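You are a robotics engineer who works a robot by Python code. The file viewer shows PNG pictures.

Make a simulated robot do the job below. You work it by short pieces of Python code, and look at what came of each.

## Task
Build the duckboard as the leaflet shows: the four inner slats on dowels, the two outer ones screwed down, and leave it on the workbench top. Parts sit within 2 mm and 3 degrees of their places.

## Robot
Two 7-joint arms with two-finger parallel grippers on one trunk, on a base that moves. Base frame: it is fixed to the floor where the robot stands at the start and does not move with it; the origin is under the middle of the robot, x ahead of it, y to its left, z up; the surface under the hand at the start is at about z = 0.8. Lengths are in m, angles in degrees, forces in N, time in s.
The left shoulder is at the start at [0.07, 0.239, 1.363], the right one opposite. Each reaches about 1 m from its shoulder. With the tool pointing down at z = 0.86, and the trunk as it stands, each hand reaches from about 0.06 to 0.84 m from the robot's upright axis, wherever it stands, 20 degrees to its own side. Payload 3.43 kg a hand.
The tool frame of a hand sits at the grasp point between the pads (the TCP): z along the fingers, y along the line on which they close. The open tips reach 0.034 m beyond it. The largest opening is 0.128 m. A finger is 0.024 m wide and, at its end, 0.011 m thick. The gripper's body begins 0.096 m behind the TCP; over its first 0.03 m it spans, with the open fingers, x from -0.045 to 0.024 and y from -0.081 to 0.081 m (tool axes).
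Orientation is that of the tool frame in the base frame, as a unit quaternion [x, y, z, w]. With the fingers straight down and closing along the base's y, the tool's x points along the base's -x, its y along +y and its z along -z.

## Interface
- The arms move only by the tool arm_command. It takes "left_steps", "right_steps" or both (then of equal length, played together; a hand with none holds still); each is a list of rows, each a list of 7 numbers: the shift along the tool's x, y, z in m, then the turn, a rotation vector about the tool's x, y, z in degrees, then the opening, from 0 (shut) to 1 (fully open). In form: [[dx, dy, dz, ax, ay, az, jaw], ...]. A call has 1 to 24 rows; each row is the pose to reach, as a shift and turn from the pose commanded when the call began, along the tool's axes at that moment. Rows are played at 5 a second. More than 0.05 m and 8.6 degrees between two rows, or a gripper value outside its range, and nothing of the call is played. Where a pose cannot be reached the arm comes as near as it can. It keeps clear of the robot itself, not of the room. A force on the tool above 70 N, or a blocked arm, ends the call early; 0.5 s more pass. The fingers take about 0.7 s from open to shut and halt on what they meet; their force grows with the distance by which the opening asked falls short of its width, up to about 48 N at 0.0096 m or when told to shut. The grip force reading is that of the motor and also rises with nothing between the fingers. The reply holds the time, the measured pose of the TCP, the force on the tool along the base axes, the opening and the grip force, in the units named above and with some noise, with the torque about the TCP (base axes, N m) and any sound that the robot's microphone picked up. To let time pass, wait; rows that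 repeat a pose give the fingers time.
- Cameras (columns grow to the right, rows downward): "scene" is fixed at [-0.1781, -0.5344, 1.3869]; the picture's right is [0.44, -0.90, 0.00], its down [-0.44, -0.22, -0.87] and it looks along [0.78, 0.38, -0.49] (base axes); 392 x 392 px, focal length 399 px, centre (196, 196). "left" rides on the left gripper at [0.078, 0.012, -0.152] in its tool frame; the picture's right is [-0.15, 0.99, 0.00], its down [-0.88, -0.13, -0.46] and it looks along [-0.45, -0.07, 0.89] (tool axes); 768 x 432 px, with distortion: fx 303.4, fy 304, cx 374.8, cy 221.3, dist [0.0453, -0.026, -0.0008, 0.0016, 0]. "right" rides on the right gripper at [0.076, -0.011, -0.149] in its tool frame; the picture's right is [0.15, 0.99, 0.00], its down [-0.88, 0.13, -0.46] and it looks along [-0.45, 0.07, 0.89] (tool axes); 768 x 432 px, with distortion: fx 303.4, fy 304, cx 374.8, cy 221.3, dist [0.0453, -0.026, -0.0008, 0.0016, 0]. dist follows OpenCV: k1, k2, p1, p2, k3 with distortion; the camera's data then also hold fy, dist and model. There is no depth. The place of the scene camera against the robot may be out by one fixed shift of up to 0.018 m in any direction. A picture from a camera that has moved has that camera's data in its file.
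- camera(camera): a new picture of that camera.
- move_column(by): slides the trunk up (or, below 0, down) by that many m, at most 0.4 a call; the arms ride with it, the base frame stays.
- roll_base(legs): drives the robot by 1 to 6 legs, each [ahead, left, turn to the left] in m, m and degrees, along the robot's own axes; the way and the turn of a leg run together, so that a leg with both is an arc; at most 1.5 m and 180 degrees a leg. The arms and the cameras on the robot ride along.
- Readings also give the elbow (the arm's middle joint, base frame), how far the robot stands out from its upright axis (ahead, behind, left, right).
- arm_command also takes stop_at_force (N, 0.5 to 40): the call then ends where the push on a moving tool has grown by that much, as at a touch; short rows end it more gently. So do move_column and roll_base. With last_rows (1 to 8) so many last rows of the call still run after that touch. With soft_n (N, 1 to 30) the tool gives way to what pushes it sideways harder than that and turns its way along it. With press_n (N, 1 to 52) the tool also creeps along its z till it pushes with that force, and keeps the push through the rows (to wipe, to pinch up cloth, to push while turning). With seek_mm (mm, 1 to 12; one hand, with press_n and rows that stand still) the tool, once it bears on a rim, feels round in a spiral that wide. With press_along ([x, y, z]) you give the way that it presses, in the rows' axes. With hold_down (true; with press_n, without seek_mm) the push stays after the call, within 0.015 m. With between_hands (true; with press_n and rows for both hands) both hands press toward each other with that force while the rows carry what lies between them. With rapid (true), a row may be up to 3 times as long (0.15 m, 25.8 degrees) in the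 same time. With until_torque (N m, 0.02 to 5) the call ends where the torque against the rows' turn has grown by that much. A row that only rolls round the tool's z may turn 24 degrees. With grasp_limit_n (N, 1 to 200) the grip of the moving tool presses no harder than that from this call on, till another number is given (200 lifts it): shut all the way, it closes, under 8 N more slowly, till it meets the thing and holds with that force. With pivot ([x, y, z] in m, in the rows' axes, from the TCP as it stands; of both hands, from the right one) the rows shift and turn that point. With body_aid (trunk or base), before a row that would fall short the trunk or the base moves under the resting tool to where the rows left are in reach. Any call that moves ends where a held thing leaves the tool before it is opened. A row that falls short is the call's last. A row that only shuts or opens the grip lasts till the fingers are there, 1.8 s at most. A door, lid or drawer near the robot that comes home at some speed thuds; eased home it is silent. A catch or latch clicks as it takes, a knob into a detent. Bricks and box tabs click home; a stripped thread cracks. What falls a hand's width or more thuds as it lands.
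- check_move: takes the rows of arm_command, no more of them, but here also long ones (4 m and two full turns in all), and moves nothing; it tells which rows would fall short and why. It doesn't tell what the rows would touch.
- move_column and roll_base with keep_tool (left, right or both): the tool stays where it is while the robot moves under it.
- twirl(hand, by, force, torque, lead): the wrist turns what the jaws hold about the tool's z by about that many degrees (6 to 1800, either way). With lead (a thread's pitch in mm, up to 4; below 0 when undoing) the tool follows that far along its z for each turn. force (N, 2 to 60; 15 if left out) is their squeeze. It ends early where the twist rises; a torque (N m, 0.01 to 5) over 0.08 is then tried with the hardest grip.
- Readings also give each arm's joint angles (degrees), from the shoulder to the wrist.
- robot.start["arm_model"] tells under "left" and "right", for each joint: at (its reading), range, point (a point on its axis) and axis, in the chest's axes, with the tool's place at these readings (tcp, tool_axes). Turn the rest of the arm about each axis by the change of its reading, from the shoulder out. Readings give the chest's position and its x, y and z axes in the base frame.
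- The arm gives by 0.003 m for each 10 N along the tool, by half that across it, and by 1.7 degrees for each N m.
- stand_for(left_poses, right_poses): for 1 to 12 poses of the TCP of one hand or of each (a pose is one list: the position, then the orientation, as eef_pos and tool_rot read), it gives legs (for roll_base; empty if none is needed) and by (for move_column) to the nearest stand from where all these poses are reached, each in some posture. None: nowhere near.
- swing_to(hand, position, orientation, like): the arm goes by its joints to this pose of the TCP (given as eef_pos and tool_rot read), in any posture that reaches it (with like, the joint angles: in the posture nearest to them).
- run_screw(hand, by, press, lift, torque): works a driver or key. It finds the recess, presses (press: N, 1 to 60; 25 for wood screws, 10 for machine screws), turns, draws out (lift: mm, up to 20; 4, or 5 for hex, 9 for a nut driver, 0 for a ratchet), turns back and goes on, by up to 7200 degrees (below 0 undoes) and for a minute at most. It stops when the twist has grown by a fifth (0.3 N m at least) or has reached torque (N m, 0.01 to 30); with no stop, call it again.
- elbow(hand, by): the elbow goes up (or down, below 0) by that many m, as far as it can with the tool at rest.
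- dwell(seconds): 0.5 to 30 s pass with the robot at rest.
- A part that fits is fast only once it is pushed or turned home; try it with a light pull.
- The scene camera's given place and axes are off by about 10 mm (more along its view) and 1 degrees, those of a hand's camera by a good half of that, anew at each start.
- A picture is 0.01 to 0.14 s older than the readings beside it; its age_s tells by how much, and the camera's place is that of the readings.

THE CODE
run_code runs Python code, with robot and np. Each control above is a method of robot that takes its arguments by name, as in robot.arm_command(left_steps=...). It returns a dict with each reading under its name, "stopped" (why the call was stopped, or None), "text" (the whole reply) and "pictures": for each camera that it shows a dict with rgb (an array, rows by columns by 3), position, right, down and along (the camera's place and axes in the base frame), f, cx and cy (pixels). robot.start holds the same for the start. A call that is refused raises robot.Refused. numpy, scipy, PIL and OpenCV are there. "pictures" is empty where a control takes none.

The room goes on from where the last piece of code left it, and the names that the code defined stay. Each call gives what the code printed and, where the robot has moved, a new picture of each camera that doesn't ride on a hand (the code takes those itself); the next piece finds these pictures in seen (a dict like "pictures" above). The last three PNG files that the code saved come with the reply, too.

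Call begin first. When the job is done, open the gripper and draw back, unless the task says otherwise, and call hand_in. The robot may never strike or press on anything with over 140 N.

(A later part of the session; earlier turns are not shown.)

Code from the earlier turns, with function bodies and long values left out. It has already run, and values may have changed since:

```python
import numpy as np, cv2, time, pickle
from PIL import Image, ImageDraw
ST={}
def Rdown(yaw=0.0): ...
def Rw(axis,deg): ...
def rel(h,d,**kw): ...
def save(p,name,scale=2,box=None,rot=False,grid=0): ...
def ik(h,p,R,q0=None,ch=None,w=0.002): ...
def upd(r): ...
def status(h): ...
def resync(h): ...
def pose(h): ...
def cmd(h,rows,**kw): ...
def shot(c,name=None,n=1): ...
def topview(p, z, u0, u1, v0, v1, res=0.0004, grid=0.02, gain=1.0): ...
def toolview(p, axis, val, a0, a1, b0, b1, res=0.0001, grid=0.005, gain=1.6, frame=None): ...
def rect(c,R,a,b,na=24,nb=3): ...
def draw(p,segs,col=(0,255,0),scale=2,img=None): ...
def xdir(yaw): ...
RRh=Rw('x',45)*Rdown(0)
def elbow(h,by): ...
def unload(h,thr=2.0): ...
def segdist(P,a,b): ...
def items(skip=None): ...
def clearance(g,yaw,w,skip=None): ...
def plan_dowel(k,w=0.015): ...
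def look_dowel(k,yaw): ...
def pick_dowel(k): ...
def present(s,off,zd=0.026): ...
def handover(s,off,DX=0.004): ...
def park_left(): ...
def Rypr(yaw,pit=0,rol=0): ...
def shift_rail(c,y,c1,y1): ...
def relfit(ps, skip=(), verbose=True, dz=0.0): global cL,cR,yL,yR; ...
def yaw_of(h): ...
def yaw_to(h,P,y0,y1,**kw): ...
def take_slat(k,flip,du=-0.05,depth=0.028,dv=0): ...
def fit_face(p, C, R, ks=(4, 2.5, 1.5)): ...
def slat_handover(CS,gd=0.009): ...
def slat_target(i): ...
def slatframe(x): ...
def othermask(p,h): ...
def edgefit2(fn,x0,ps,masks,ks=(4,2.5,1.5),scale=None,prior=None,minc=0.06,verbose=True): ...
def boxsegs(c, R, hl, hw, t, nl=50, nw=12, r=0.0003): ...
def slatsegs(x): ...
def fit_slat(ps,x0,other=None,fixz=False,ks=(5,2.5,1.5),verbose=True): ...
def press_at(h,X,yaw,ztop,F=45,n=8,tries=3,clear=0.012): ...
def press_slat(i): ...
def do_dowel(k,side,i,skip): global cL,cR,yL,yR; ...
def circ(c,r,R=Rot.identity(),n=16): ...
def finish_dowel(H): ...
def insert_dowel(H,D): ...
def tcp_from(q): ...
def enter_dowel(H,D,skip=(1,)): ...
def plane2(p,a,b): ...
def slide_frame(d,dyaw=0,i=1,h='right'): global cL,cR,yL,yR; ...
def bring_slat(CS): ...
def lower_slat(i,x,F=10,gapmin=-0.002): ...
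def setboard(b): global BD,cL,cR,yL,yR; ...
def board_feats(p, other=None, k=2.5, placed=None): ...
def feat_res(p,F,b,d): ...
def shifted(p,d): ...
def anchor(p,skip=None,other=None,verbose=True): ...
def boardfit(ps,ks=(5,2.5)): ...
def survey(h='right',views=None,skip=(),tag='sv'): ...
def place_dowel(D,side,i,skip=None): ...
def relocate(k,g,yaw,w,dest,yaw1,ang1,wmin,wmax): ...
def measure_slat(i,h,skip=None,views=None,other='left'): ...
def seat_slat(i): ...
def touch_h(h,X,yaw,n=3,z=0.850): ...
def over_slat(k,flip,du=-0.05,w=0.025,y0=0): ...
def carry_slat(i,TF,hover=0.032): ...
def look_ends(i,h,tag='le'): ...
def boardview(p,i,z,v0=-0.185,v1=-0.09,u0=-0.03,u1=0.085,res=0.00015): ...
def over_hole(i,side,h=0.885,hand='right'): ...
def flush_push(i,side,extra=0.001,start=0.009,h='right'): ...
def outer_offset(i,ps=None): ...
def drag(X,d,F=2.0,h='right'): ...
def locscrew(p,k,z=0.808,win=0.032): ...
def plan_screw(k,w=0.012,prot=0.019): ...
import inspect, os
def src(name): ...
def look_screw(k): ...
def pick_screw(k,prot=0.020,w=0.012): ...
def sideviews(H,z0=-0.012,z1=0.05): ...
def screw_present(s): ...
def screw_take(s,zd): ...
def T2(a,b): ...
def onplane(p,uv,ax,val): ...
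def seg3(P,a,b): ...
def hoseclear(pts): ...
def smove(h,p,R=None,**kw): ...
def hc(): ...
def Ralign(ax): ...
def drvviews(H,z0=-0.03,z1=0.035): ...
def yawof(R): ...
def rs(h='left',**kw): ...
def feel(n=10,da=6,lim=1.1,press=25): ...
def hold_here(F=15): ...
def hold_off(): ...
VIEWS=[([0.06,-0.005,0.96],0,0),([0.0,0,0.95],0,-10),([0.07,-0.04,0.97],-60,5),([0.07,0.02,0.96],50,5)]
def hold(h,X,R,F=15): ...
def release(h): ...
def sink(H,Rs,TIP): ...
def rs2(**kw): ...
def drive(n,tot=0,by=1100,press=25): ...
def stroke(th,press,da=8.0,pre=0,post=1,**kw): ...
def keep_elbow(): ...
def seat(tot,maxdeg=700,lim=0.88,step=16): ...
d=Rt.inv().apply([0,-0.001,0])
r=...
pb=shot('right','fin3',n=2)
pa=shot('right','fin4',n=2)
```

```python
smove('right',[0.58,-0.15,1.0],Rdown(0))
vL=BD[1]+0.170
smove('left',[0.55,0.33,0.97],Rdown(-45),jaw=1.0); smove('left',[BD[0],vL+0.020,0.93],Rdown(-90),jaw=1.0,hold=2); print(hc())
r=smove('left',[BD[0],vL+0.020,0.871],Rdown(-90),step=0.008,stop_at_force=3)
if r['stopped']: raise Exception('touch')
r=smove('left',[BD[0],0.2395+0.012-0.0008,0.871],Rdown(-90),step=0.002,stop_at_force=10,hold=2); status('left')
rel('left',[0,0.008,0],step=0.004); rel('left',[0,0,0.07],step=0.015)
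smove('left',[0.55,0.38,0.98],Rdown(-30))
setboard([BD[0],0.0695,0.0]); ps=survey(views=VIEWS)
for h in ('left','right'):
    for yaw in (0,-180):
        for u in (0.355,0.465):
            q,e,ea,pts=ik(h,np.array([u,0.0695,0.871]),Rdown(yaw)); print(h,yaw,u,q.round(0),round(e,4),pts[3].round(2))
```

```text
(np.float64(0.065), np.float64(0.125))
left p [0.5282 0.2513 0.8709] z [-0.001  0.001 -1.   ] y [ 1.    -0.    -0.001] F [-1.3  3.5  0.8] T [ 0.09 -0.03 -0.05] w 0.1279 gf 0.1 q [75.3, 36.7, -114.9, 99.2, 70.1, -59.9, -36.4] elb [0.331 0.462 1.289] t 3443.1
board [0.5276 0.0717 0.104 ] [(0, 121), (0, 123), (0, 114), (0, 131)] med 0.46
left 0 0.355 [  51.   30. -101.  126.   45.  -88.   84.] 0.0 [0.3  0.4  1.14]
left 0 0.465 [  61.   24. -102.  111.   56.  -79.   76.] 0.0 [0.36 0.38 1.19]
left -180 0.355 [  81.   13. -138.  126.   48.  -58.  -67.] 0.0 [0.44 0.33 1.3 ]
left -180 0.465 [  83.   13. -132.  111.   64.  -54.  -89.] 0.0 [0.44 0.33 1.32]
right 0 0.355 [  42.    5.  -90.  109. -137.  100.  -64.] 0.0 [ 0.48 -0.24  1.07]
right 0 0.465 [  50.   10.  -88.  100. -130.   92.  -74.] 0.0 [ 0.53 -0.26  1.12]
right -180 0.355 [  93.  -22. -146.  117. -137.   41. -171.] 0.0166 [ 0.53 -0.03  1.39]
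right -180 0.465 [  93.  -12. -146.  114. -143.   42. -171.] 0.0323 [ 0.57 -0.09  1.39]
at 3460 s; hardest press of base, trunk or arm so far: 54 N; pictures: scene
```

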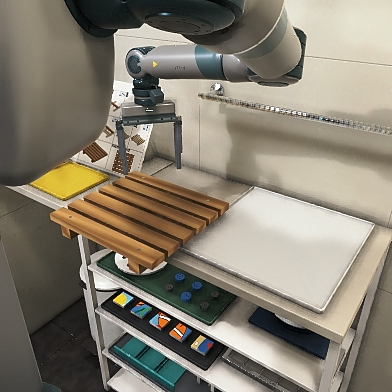

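```python
smove('right',[0.58,-0.10,0.98],Rdown(0)); smove('right',[0.58,-0.25,1.0],Rdown(0))
un=BD[0]-0.155; vc=BD[1]
smove('left',[0.48,0.20,0.97],Rdown(0),jaw=1.0); elbow('left',0.04); resync('left')
smove('left',[un-0.020,vc,0.94],Rdown(0),jaw=1.0,hold=2); status('left'); print(hc())
r=smove('left',[un-0.020,vc,0.871],Rdown(0),step=0.008,stop_at_force=3)
if r['stopped']: raise Exception('touch')
r=smove('left',[un-0.012+0.012,vc,0.871],Rdown(0),step=0.002,stop_at_force=10); status('left')
r=smove('left',[un-0.012+0.05,vc-0.001,0.871],Rdown(0),step=0.003,stop_at_force=4); status('left')
p=shot('left','pb1',n=2); save(p,'a.png',1.5)
```

```text
elbow None [0.3359 0.4681 1.3565]
left p [0.3529 0.0706 0.9405] z [-0.001 -0.001 -1.   ] y [-0.002  1.    -0.001] F [ 0.5 -0.1  0. ] T [0.01 0.01 0.  ] w 0.1279 gf 0.1 q [74.8, 24.3, -118.9, 135.7, 54.2, -77.2, 102.2] elb [0.389 0.394 1.273] t 3470.5
(np.float64(0.115), np.float64(0.218))
left p [0.3721 0.0718 0.8713] z [-0.002  0.001 -1.   ] y [0.001 1.    0.001] F [-4.1 -0.5 -0.6] T [ 0.03  0.13 -0.05] w 0.1279 gf 0.1 q [69.3, 23.4, -121.5, 124.9, 49.9, -71.9, 96.4] elb [0.377 0.388 1.234] t 3476.2
STOPPED left stopped in row 6 (left hand): the force on the tool changed by as much as was asked; the commanded pose now lies on the row's line, as far along as the tool got
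left p [0.3822 0.0717 0.8713] z [-0.006  0.002 -1.   ] y [0.005 1.    0.002] F [ 0.8  0.5 -0.3] T [-0.03 -0.02 -0.02] w 0.1279 gf 0.1 q [69.9, 22.8, -121.4, 123.0, 51.2, -70.7, 95.1] elb [0.387 0.383 1.243] t 3478.1
at 3479 s; hardest press of base, trunk or arm so far: 54 N; pictures: scene, a.png
```

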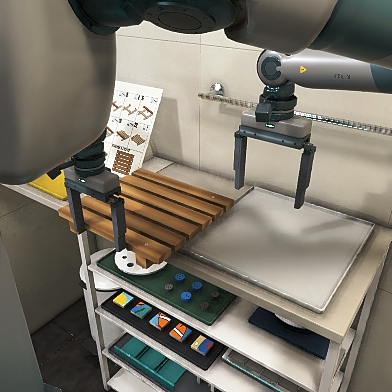

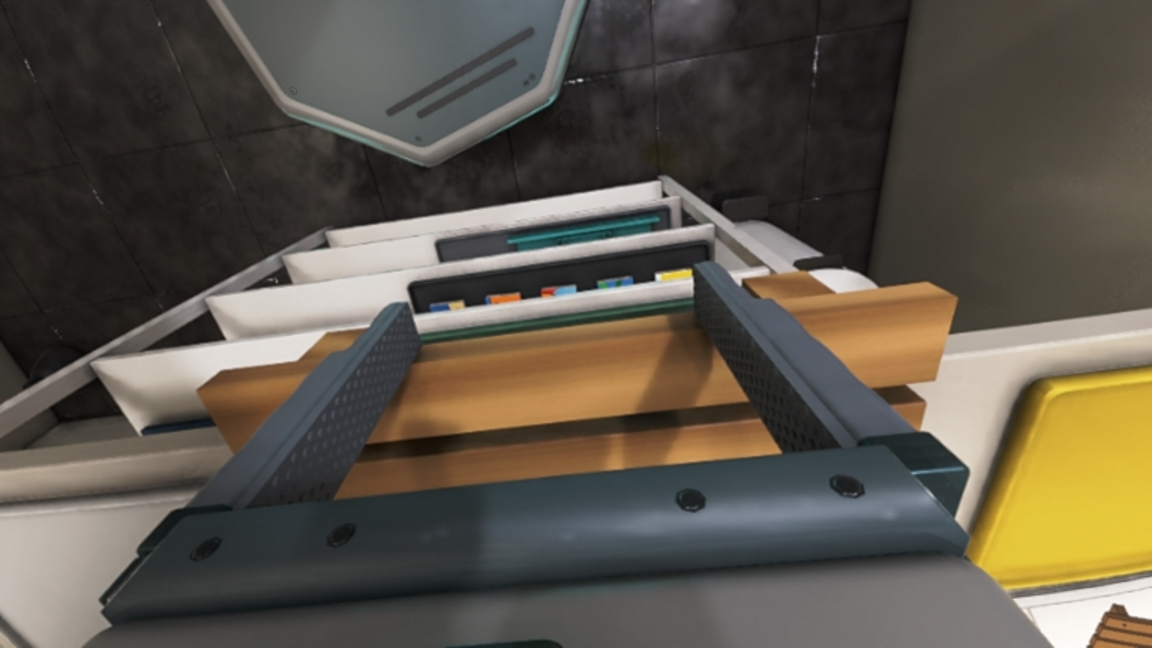

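```python
smove('right',[0.70,0.0,0.98],Rdown(0),jaw=1.0); smove('right',[0.70,0.16,0.95],Rypr(0,0,12),jaw=1.0,hold=2); status('right')
p=shot('right','corner',n=3); save(p,'b.png',1.5)
save(np.hstack([topview(p,z,0.62,0.78,0.17,0.31,0.0002,0.01) for z in (0.85,0.80)]),'a.png',1)
```

```text
right p [0.7    0.1599 0.9506] z [-0.001  0.208 -0.978] y [0.001 0.978 0.208] F [-0.  -0.5  0.8] T [-0.02 -0.01  0.01] w 0.1276 gf 0.1 q [66.3, 4.7, -82.0, 64.2, -110.9, 73.1, -104.5] elb [ 0.589 -0.206  1.227] t 3483.2
at 3484 s; hardest press of base, trunk or arm so far: 54 N; pictures: scene, b.png, a.png
```

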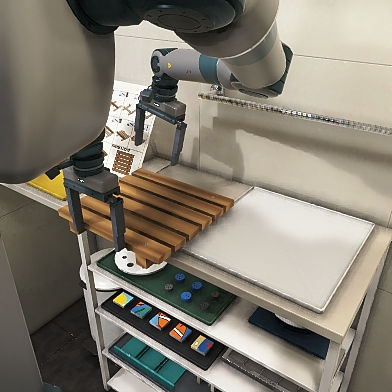

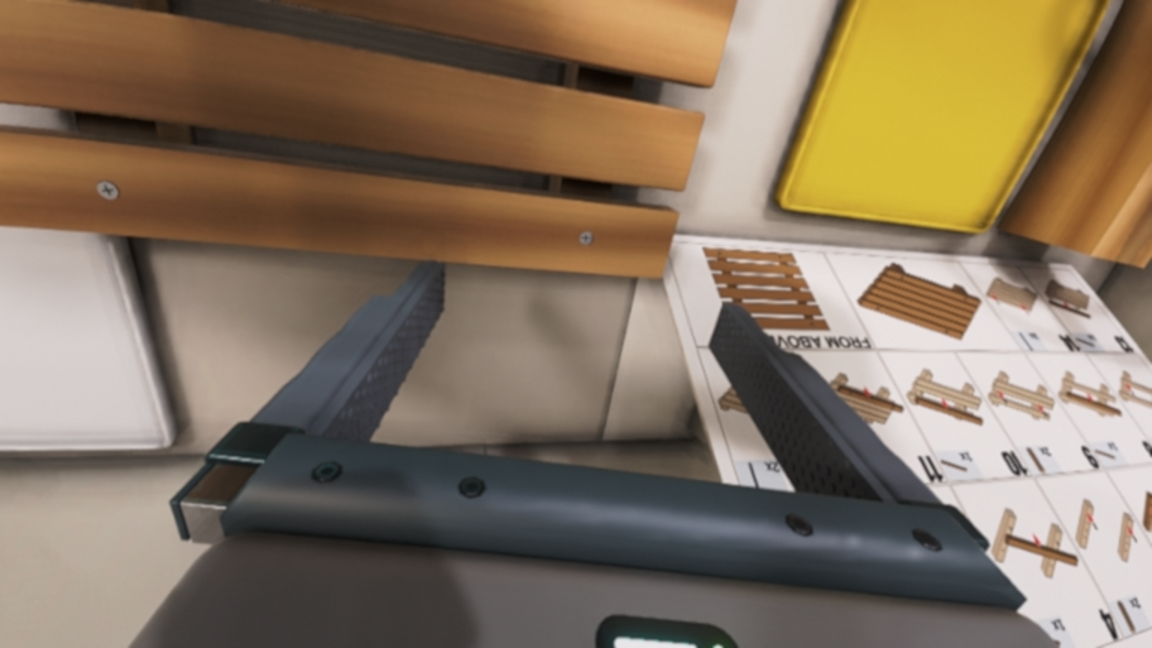

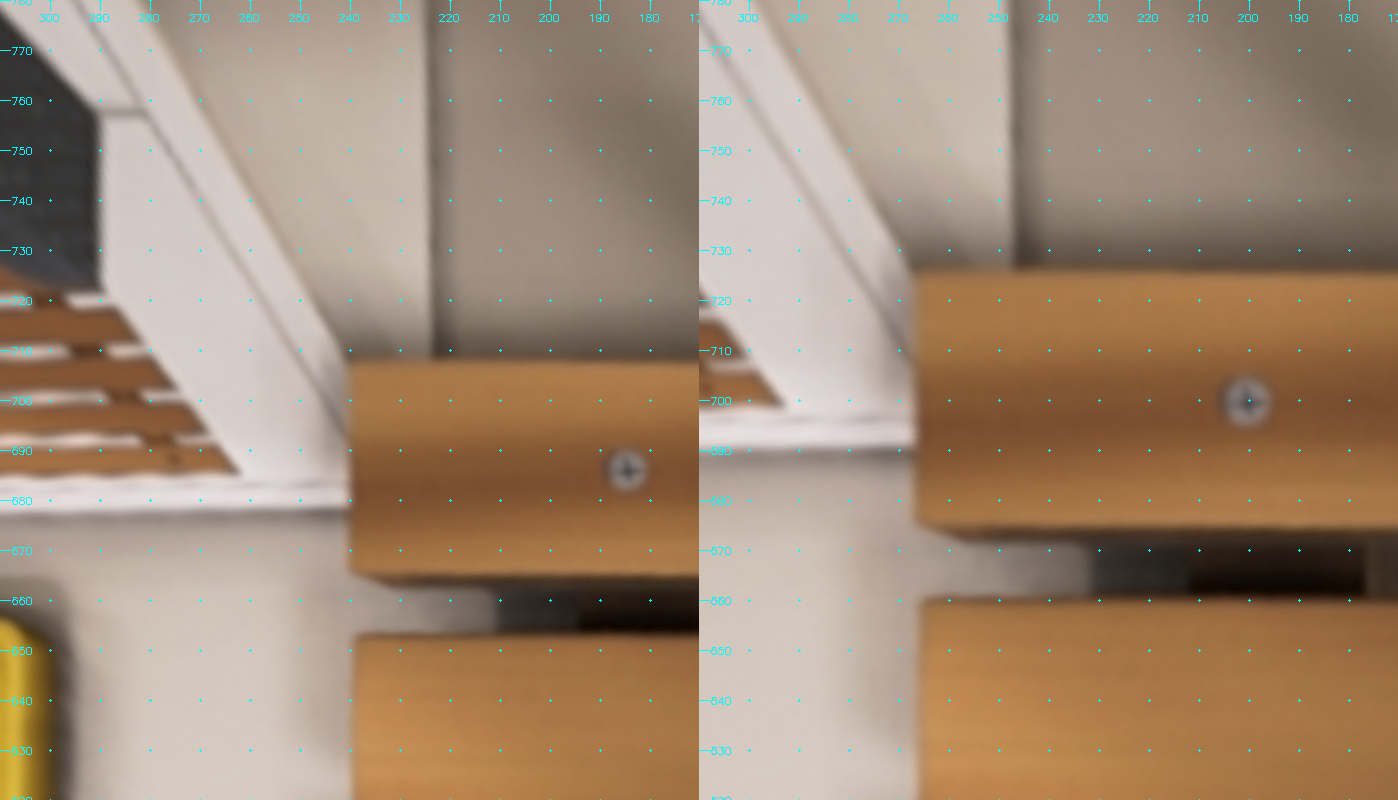

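```python
smove('right',[0.66,-0.02,1.0],Rdown(0)); smove('right',[0.58,-0.25,1.0],Rdown(0))
P,R=pose('left')
r=smove('left',[0.42,P[1],0.871],Rdown(0),step=0.002,stop_at_force=11); status('left')
if not r['stopped']:
    r=smove('left',[0.468,P[1],0.871],Rdown(0),step=0.002,stop_at_force=9,hold=2); status('left')
rel('left',[-0.008,0,0],step=0.004); rel('left',[0,0,0.08],step=0.015)
smove('left',[0.52,0.33,1.0],Rdown(0))
setboard([pose('left')[0][0]*0+0.468+0.012+0.155,0.0705,0.0])
ps=survey(views=[([-0.008,-0.005,0.96],0,0),([-0.05,0,0.94],0,-10),([0.005,-0.04,0.97],-60,5),([0.005,0.0,0.97],45,5)]); print(BD)
```

```text
left p [0.4194 0.0713 0.8721] z [ 0.002  0.    -1.   ] y [-0.003  1.     0.   ] F [-3.2 -0.2 -0.8] T [0.03 0.13 0.03] w 0.1279 gf 0.0 q [71.1, 22.2, -119.6, 118.2, 54.7, -68.7, 90.9] elb [0.389 0.38  1.248] t 3492.4
left p [0.468  0.0716 0.8708] z [ 0.002  0.    -1.   ] y [-0.002  1.     0.   ] F [-4.3  0.   0.4] T [ 0.01  0.15 -0.01] w 0.1279 gf 0.1 q [73.2, 20.3, -118.3, 111.0, 60.3, -65.9, 84.5] elb [0.403 0.368 1.257] t 3498.3
board [0.6343 0.0723 0.2895] [(0, 133), (0, 124), (0, 112), (0, 131)] med 0.42
[0.6343 0.0723 0.2895]
at 3516 s; hardest press of base, trunk or arm so far: 54 N; pictures: scene
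```

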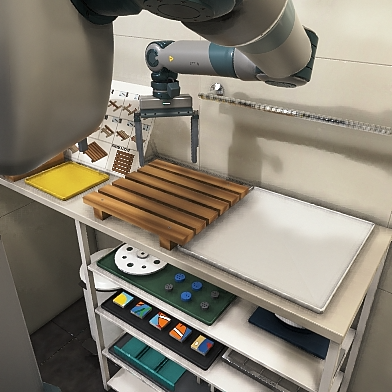

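```python
smove('right',[0.70,0.07,1.04],Rdown(0),jaw=1.0,hold=2); pt=shot('right','top',n=3); qt=anchor(pt)
im=None
for i in range(6):
    T,ty=slat_target(i); im=draw(qt,rect(T+[0,0,0.018],Rw('z',ty),0.021,0.17),img=im,scale=2)
save(im,'a.png',1)
smove('right',[0.66,-0.15,0.98],RRh,jaw=1.0)
Rg=Rw('x',68)*Rdown(0)
smove('right',[0.66,-0.19,0.92],Rg,jaw=0.8,hold=2); status('right'); pg=shot('right','side',n=4); qg=anchor(pg)
F=(np.array([BD[0],BD[1],0.85]),Rdown(BD[2]))
a=toolview(qg,1,-0.170,-0.17,0.17,-0.03,0.055,res=0.00022,grid=0.01,gain=1.3,frame=F); save(a,'b.png',1); save(pg,'c.png',1.5)
```

```text
anchor 0 134 [-0.34  0.28  0.39] [ 0.01 -0.03  0.02] med 0.41
!! elbow right [ 0.3351 -0.5097  1.041 ]
right p [ 0.6598 -0.1903  0.9208] z [-0.002  0.927 -0.374] y [0.001 0.374 0.927] F [ 0.5  0.5 -0.3] T [-0.02 -0.02  0.  ] w 0.1025 gf 0.0 q [5.3, 31.1, -5.6, 87.1, -81.7, 71.4, -172.4] elb [ 0.335 -0.51   1.041] t 3523.3
anchor 0 158 [-0.15 -0.73  0.08] [ 0.08 -0.04 -0.05] med 0.34
at 3524 s; hardest press of base, trunk or arm so far: 54 N; pictures: scene, a.png, b.png, c.png
```

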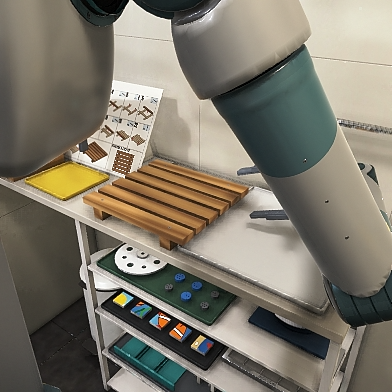

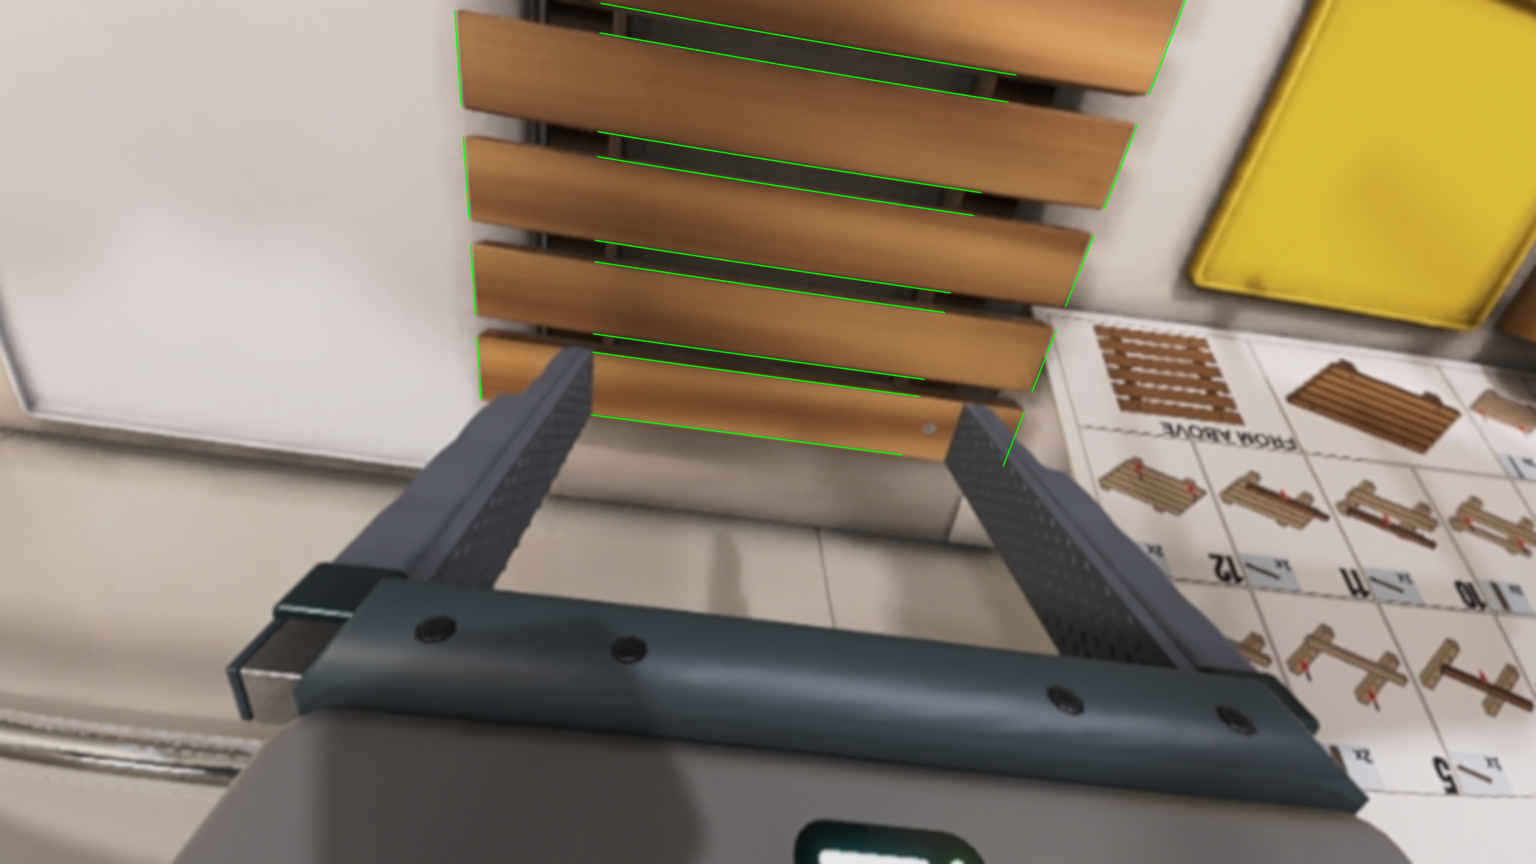

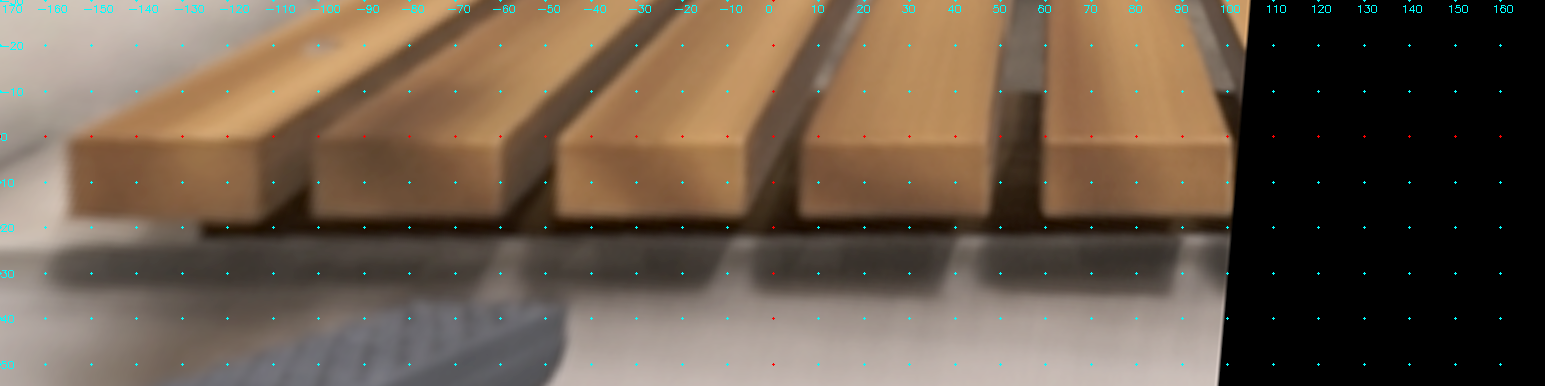

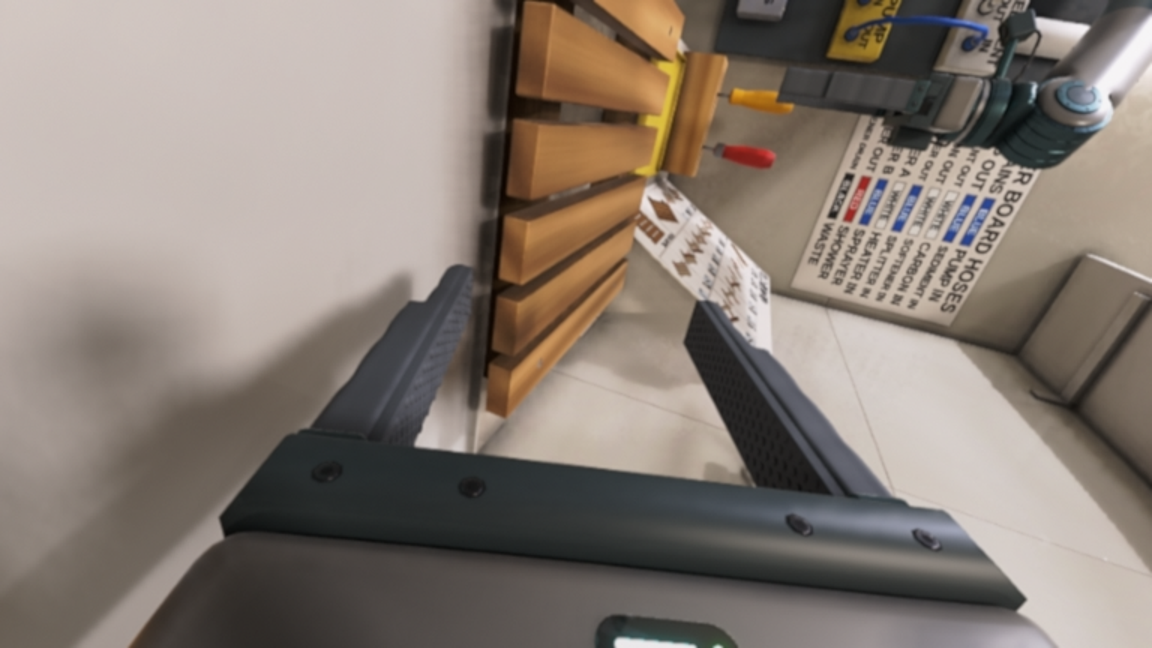

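```python
smove('right',[0.66,-0.15,0.98],RRh,jaw=0.0); elbow('right',0.15); resync('right')
smove('right',[0.66,-0.05,0.98],Rdown(0)); status('right')
if ST['right_elbow'][2]<1.18: elbow('right',0.08); resync('right')
smove('right',[0.715,0.07,0.95],Rdown(0),jaw=0.0,hold=2); p5=shot('right','f5',n=3)
out=outer_offset(5,[p5,p5]); os.replace('a.png','b.png')
smove('right',[0.54,0.07,0.96],Rdown(0),jaw=0.0,hold=2); p0=shot('right','f0',n=3)
out=outer_offset(0,[p0,p0])
save(Image.open('b.png').convert('RGB').__array__(),'b.png',1)
```

```text
elbow None [ 0.4834 -0.601   1.224 ]
right p [ 0.6596 -0.0497  0.9802] z [-0.002 -0.001 -1.   ] y [-0.001  1.    -0.001] F [-0.   0.3 -0.6] T [ 0.03  0.   -0.01] w 0.0 gf 34.3 q [64.6, 28.3, -82.4, 98.0, -112.6, 88.6, -94.4] elb [ 0.599 -0.384  1.24 ] t 3529.3
L du mm [0.12 0.7 ] dv -0.01
R du mm [-0.11 -0.28] dv -0.09
uL 0.41 uR -0.19 v -0.05
L du mm [-0.99 -0.2 ] dv 0.3
R du mm [-1.87 -0.51] dv 0.19
uL -0.59 uR -1.19 v 0.25
Traceback (most recent call last):
  File "code216", line 8, in <module>
    save(Image.open('b.png').convert('RGB').__array__(),'b.png',1)
         ^^^^^^^^^^^^^^^^^^^^^^^^^^^^^^^^^^^^^^^^^^^^
AttributeError: 'Image' object has no attribute '__array__'
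at 3534 s; hardest press of base, trunk or arm so far: 54 N; pictures: scene, b.png, a.png
```

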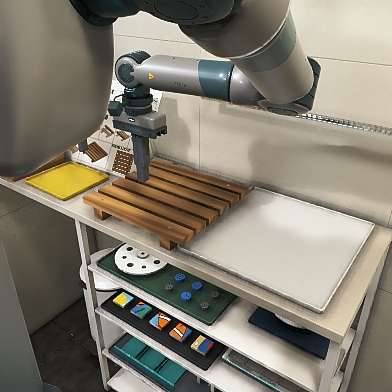

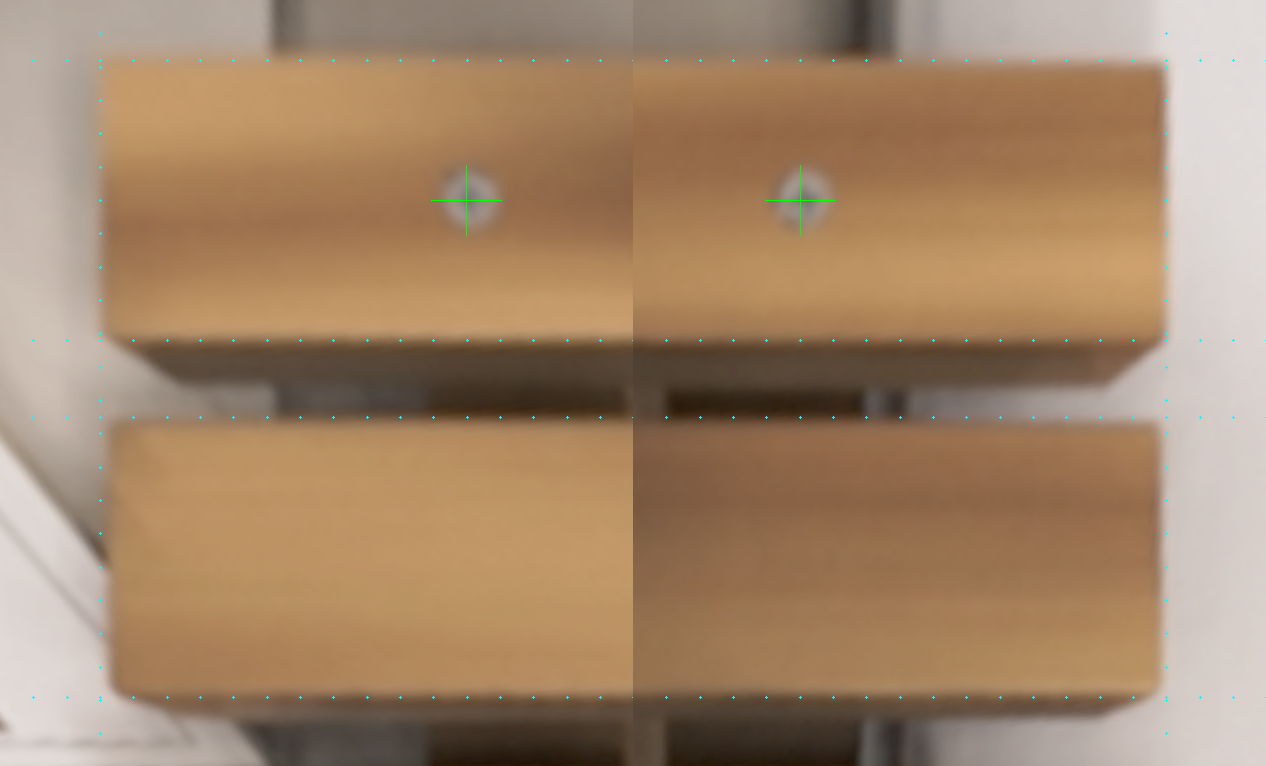

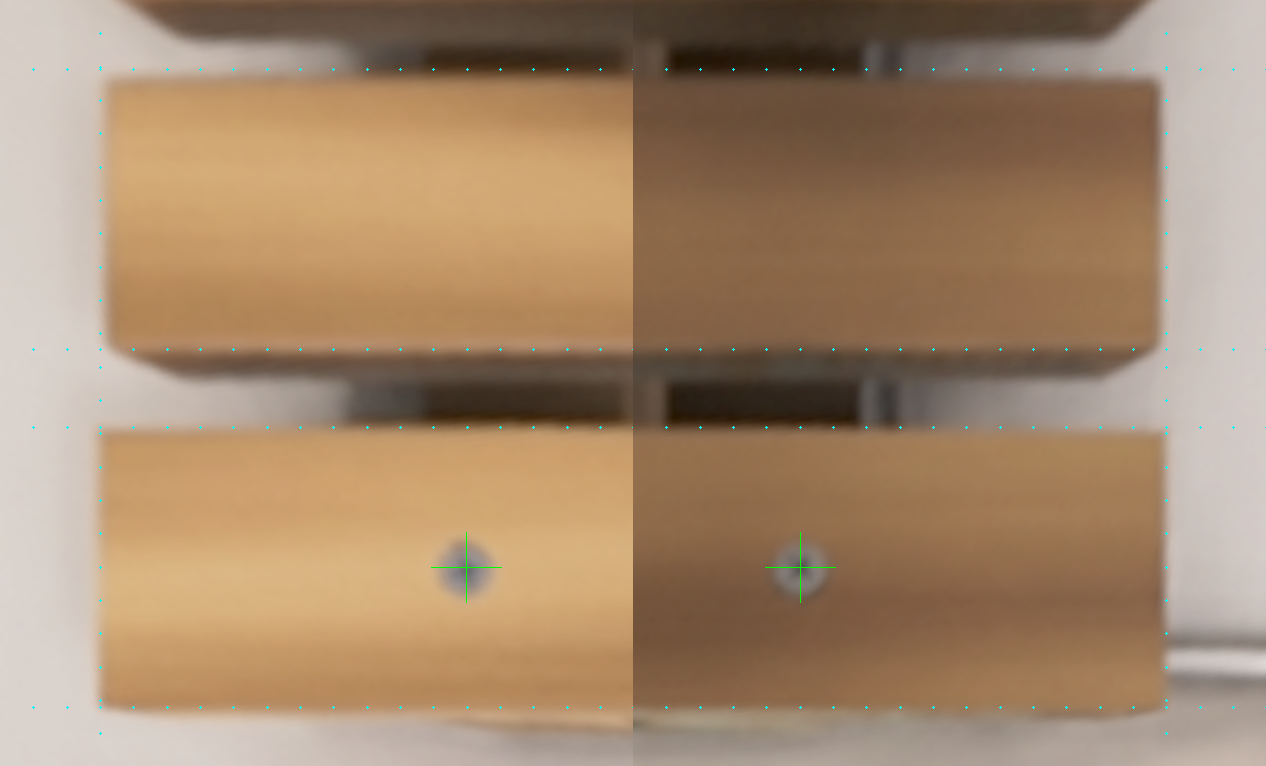

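```python
smove('right',[0.54,-0.10,1.03],Rdown(0),jaw=1.0); smove('right',[0.52,-0.25,1.08],Rdown(0),jaw=1.0,hold=2)
smove('left',[0.50,0.33,1.08],Rdown(0),jaw=1.0,hold=2)
r=upd(robot.dwell(seconds=2)); status('left'); status('right'); print(hc())
p=shot('left','end',n=2); save(p,'a.png',1.6)
```

```text
left p [0.4998 0.3299 1.0792] z [ 0. -0. -1.] y [0.001 1.    0.   ] F [-0.5 -0.9  0.4] T [-0.    0.02 -0.01] w 0.1279 gf 0.0 q [97.8, 52.4, -114.5, 114.3, 86.5, -71.3, 44.1] elb [0.245 0.527 1.427] t 3542.1
right p [ 0.5212 -0.2507  1.08  ] z [-0.001 -0.    -1.   ] y [-0.  1. -0.] F [-0.6 -0.5 -0.9] T [ 0.01 -0.01  0.01] w 0.1277 gf 0.0 q [65.1, 59.2, -77.6, 140.9, -105.2, 93.8, -83.2] elb [ 0.527 -0.588  1.301] t 3542.1
(np.float64(0.123), np.float64(0.083))
at 3543 s; hardest press of base, trunk or arm so far: 54 N; pictures: scene, a.png
```

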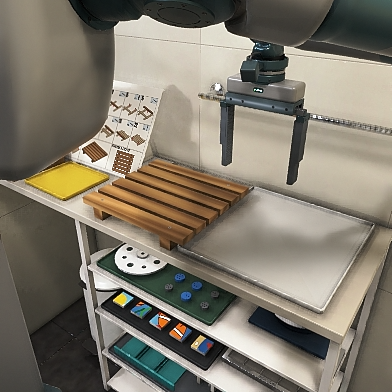

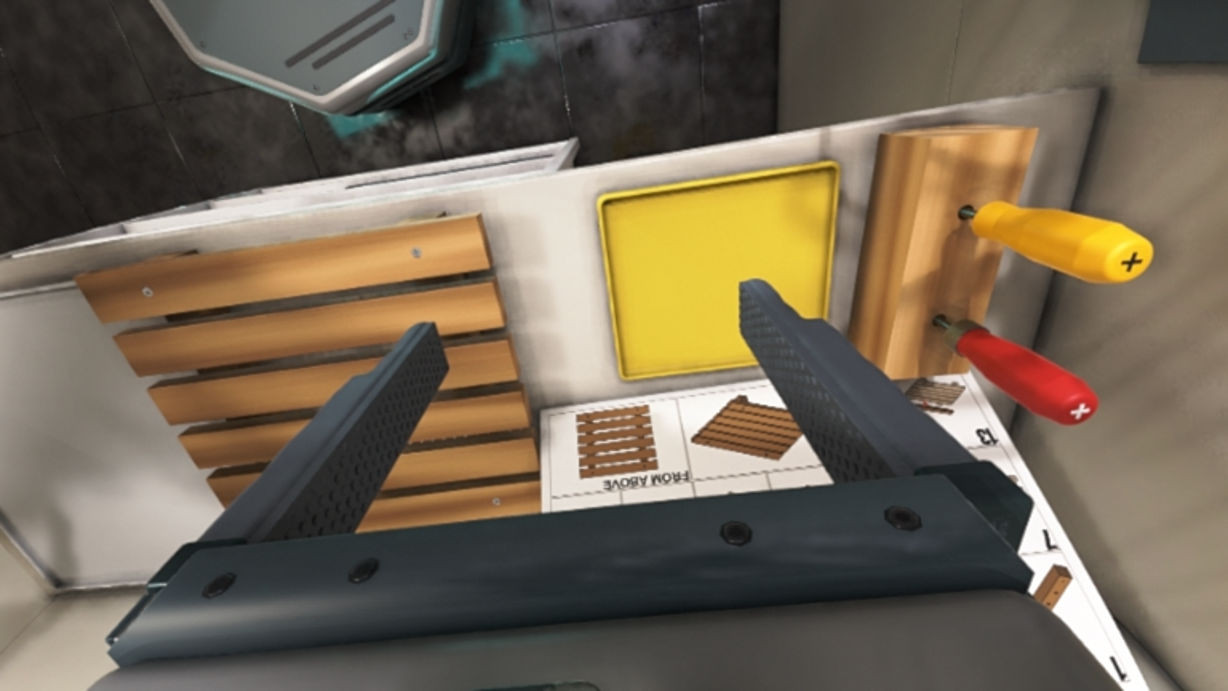

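Request:
hand_in()

```text
Handed in.
```

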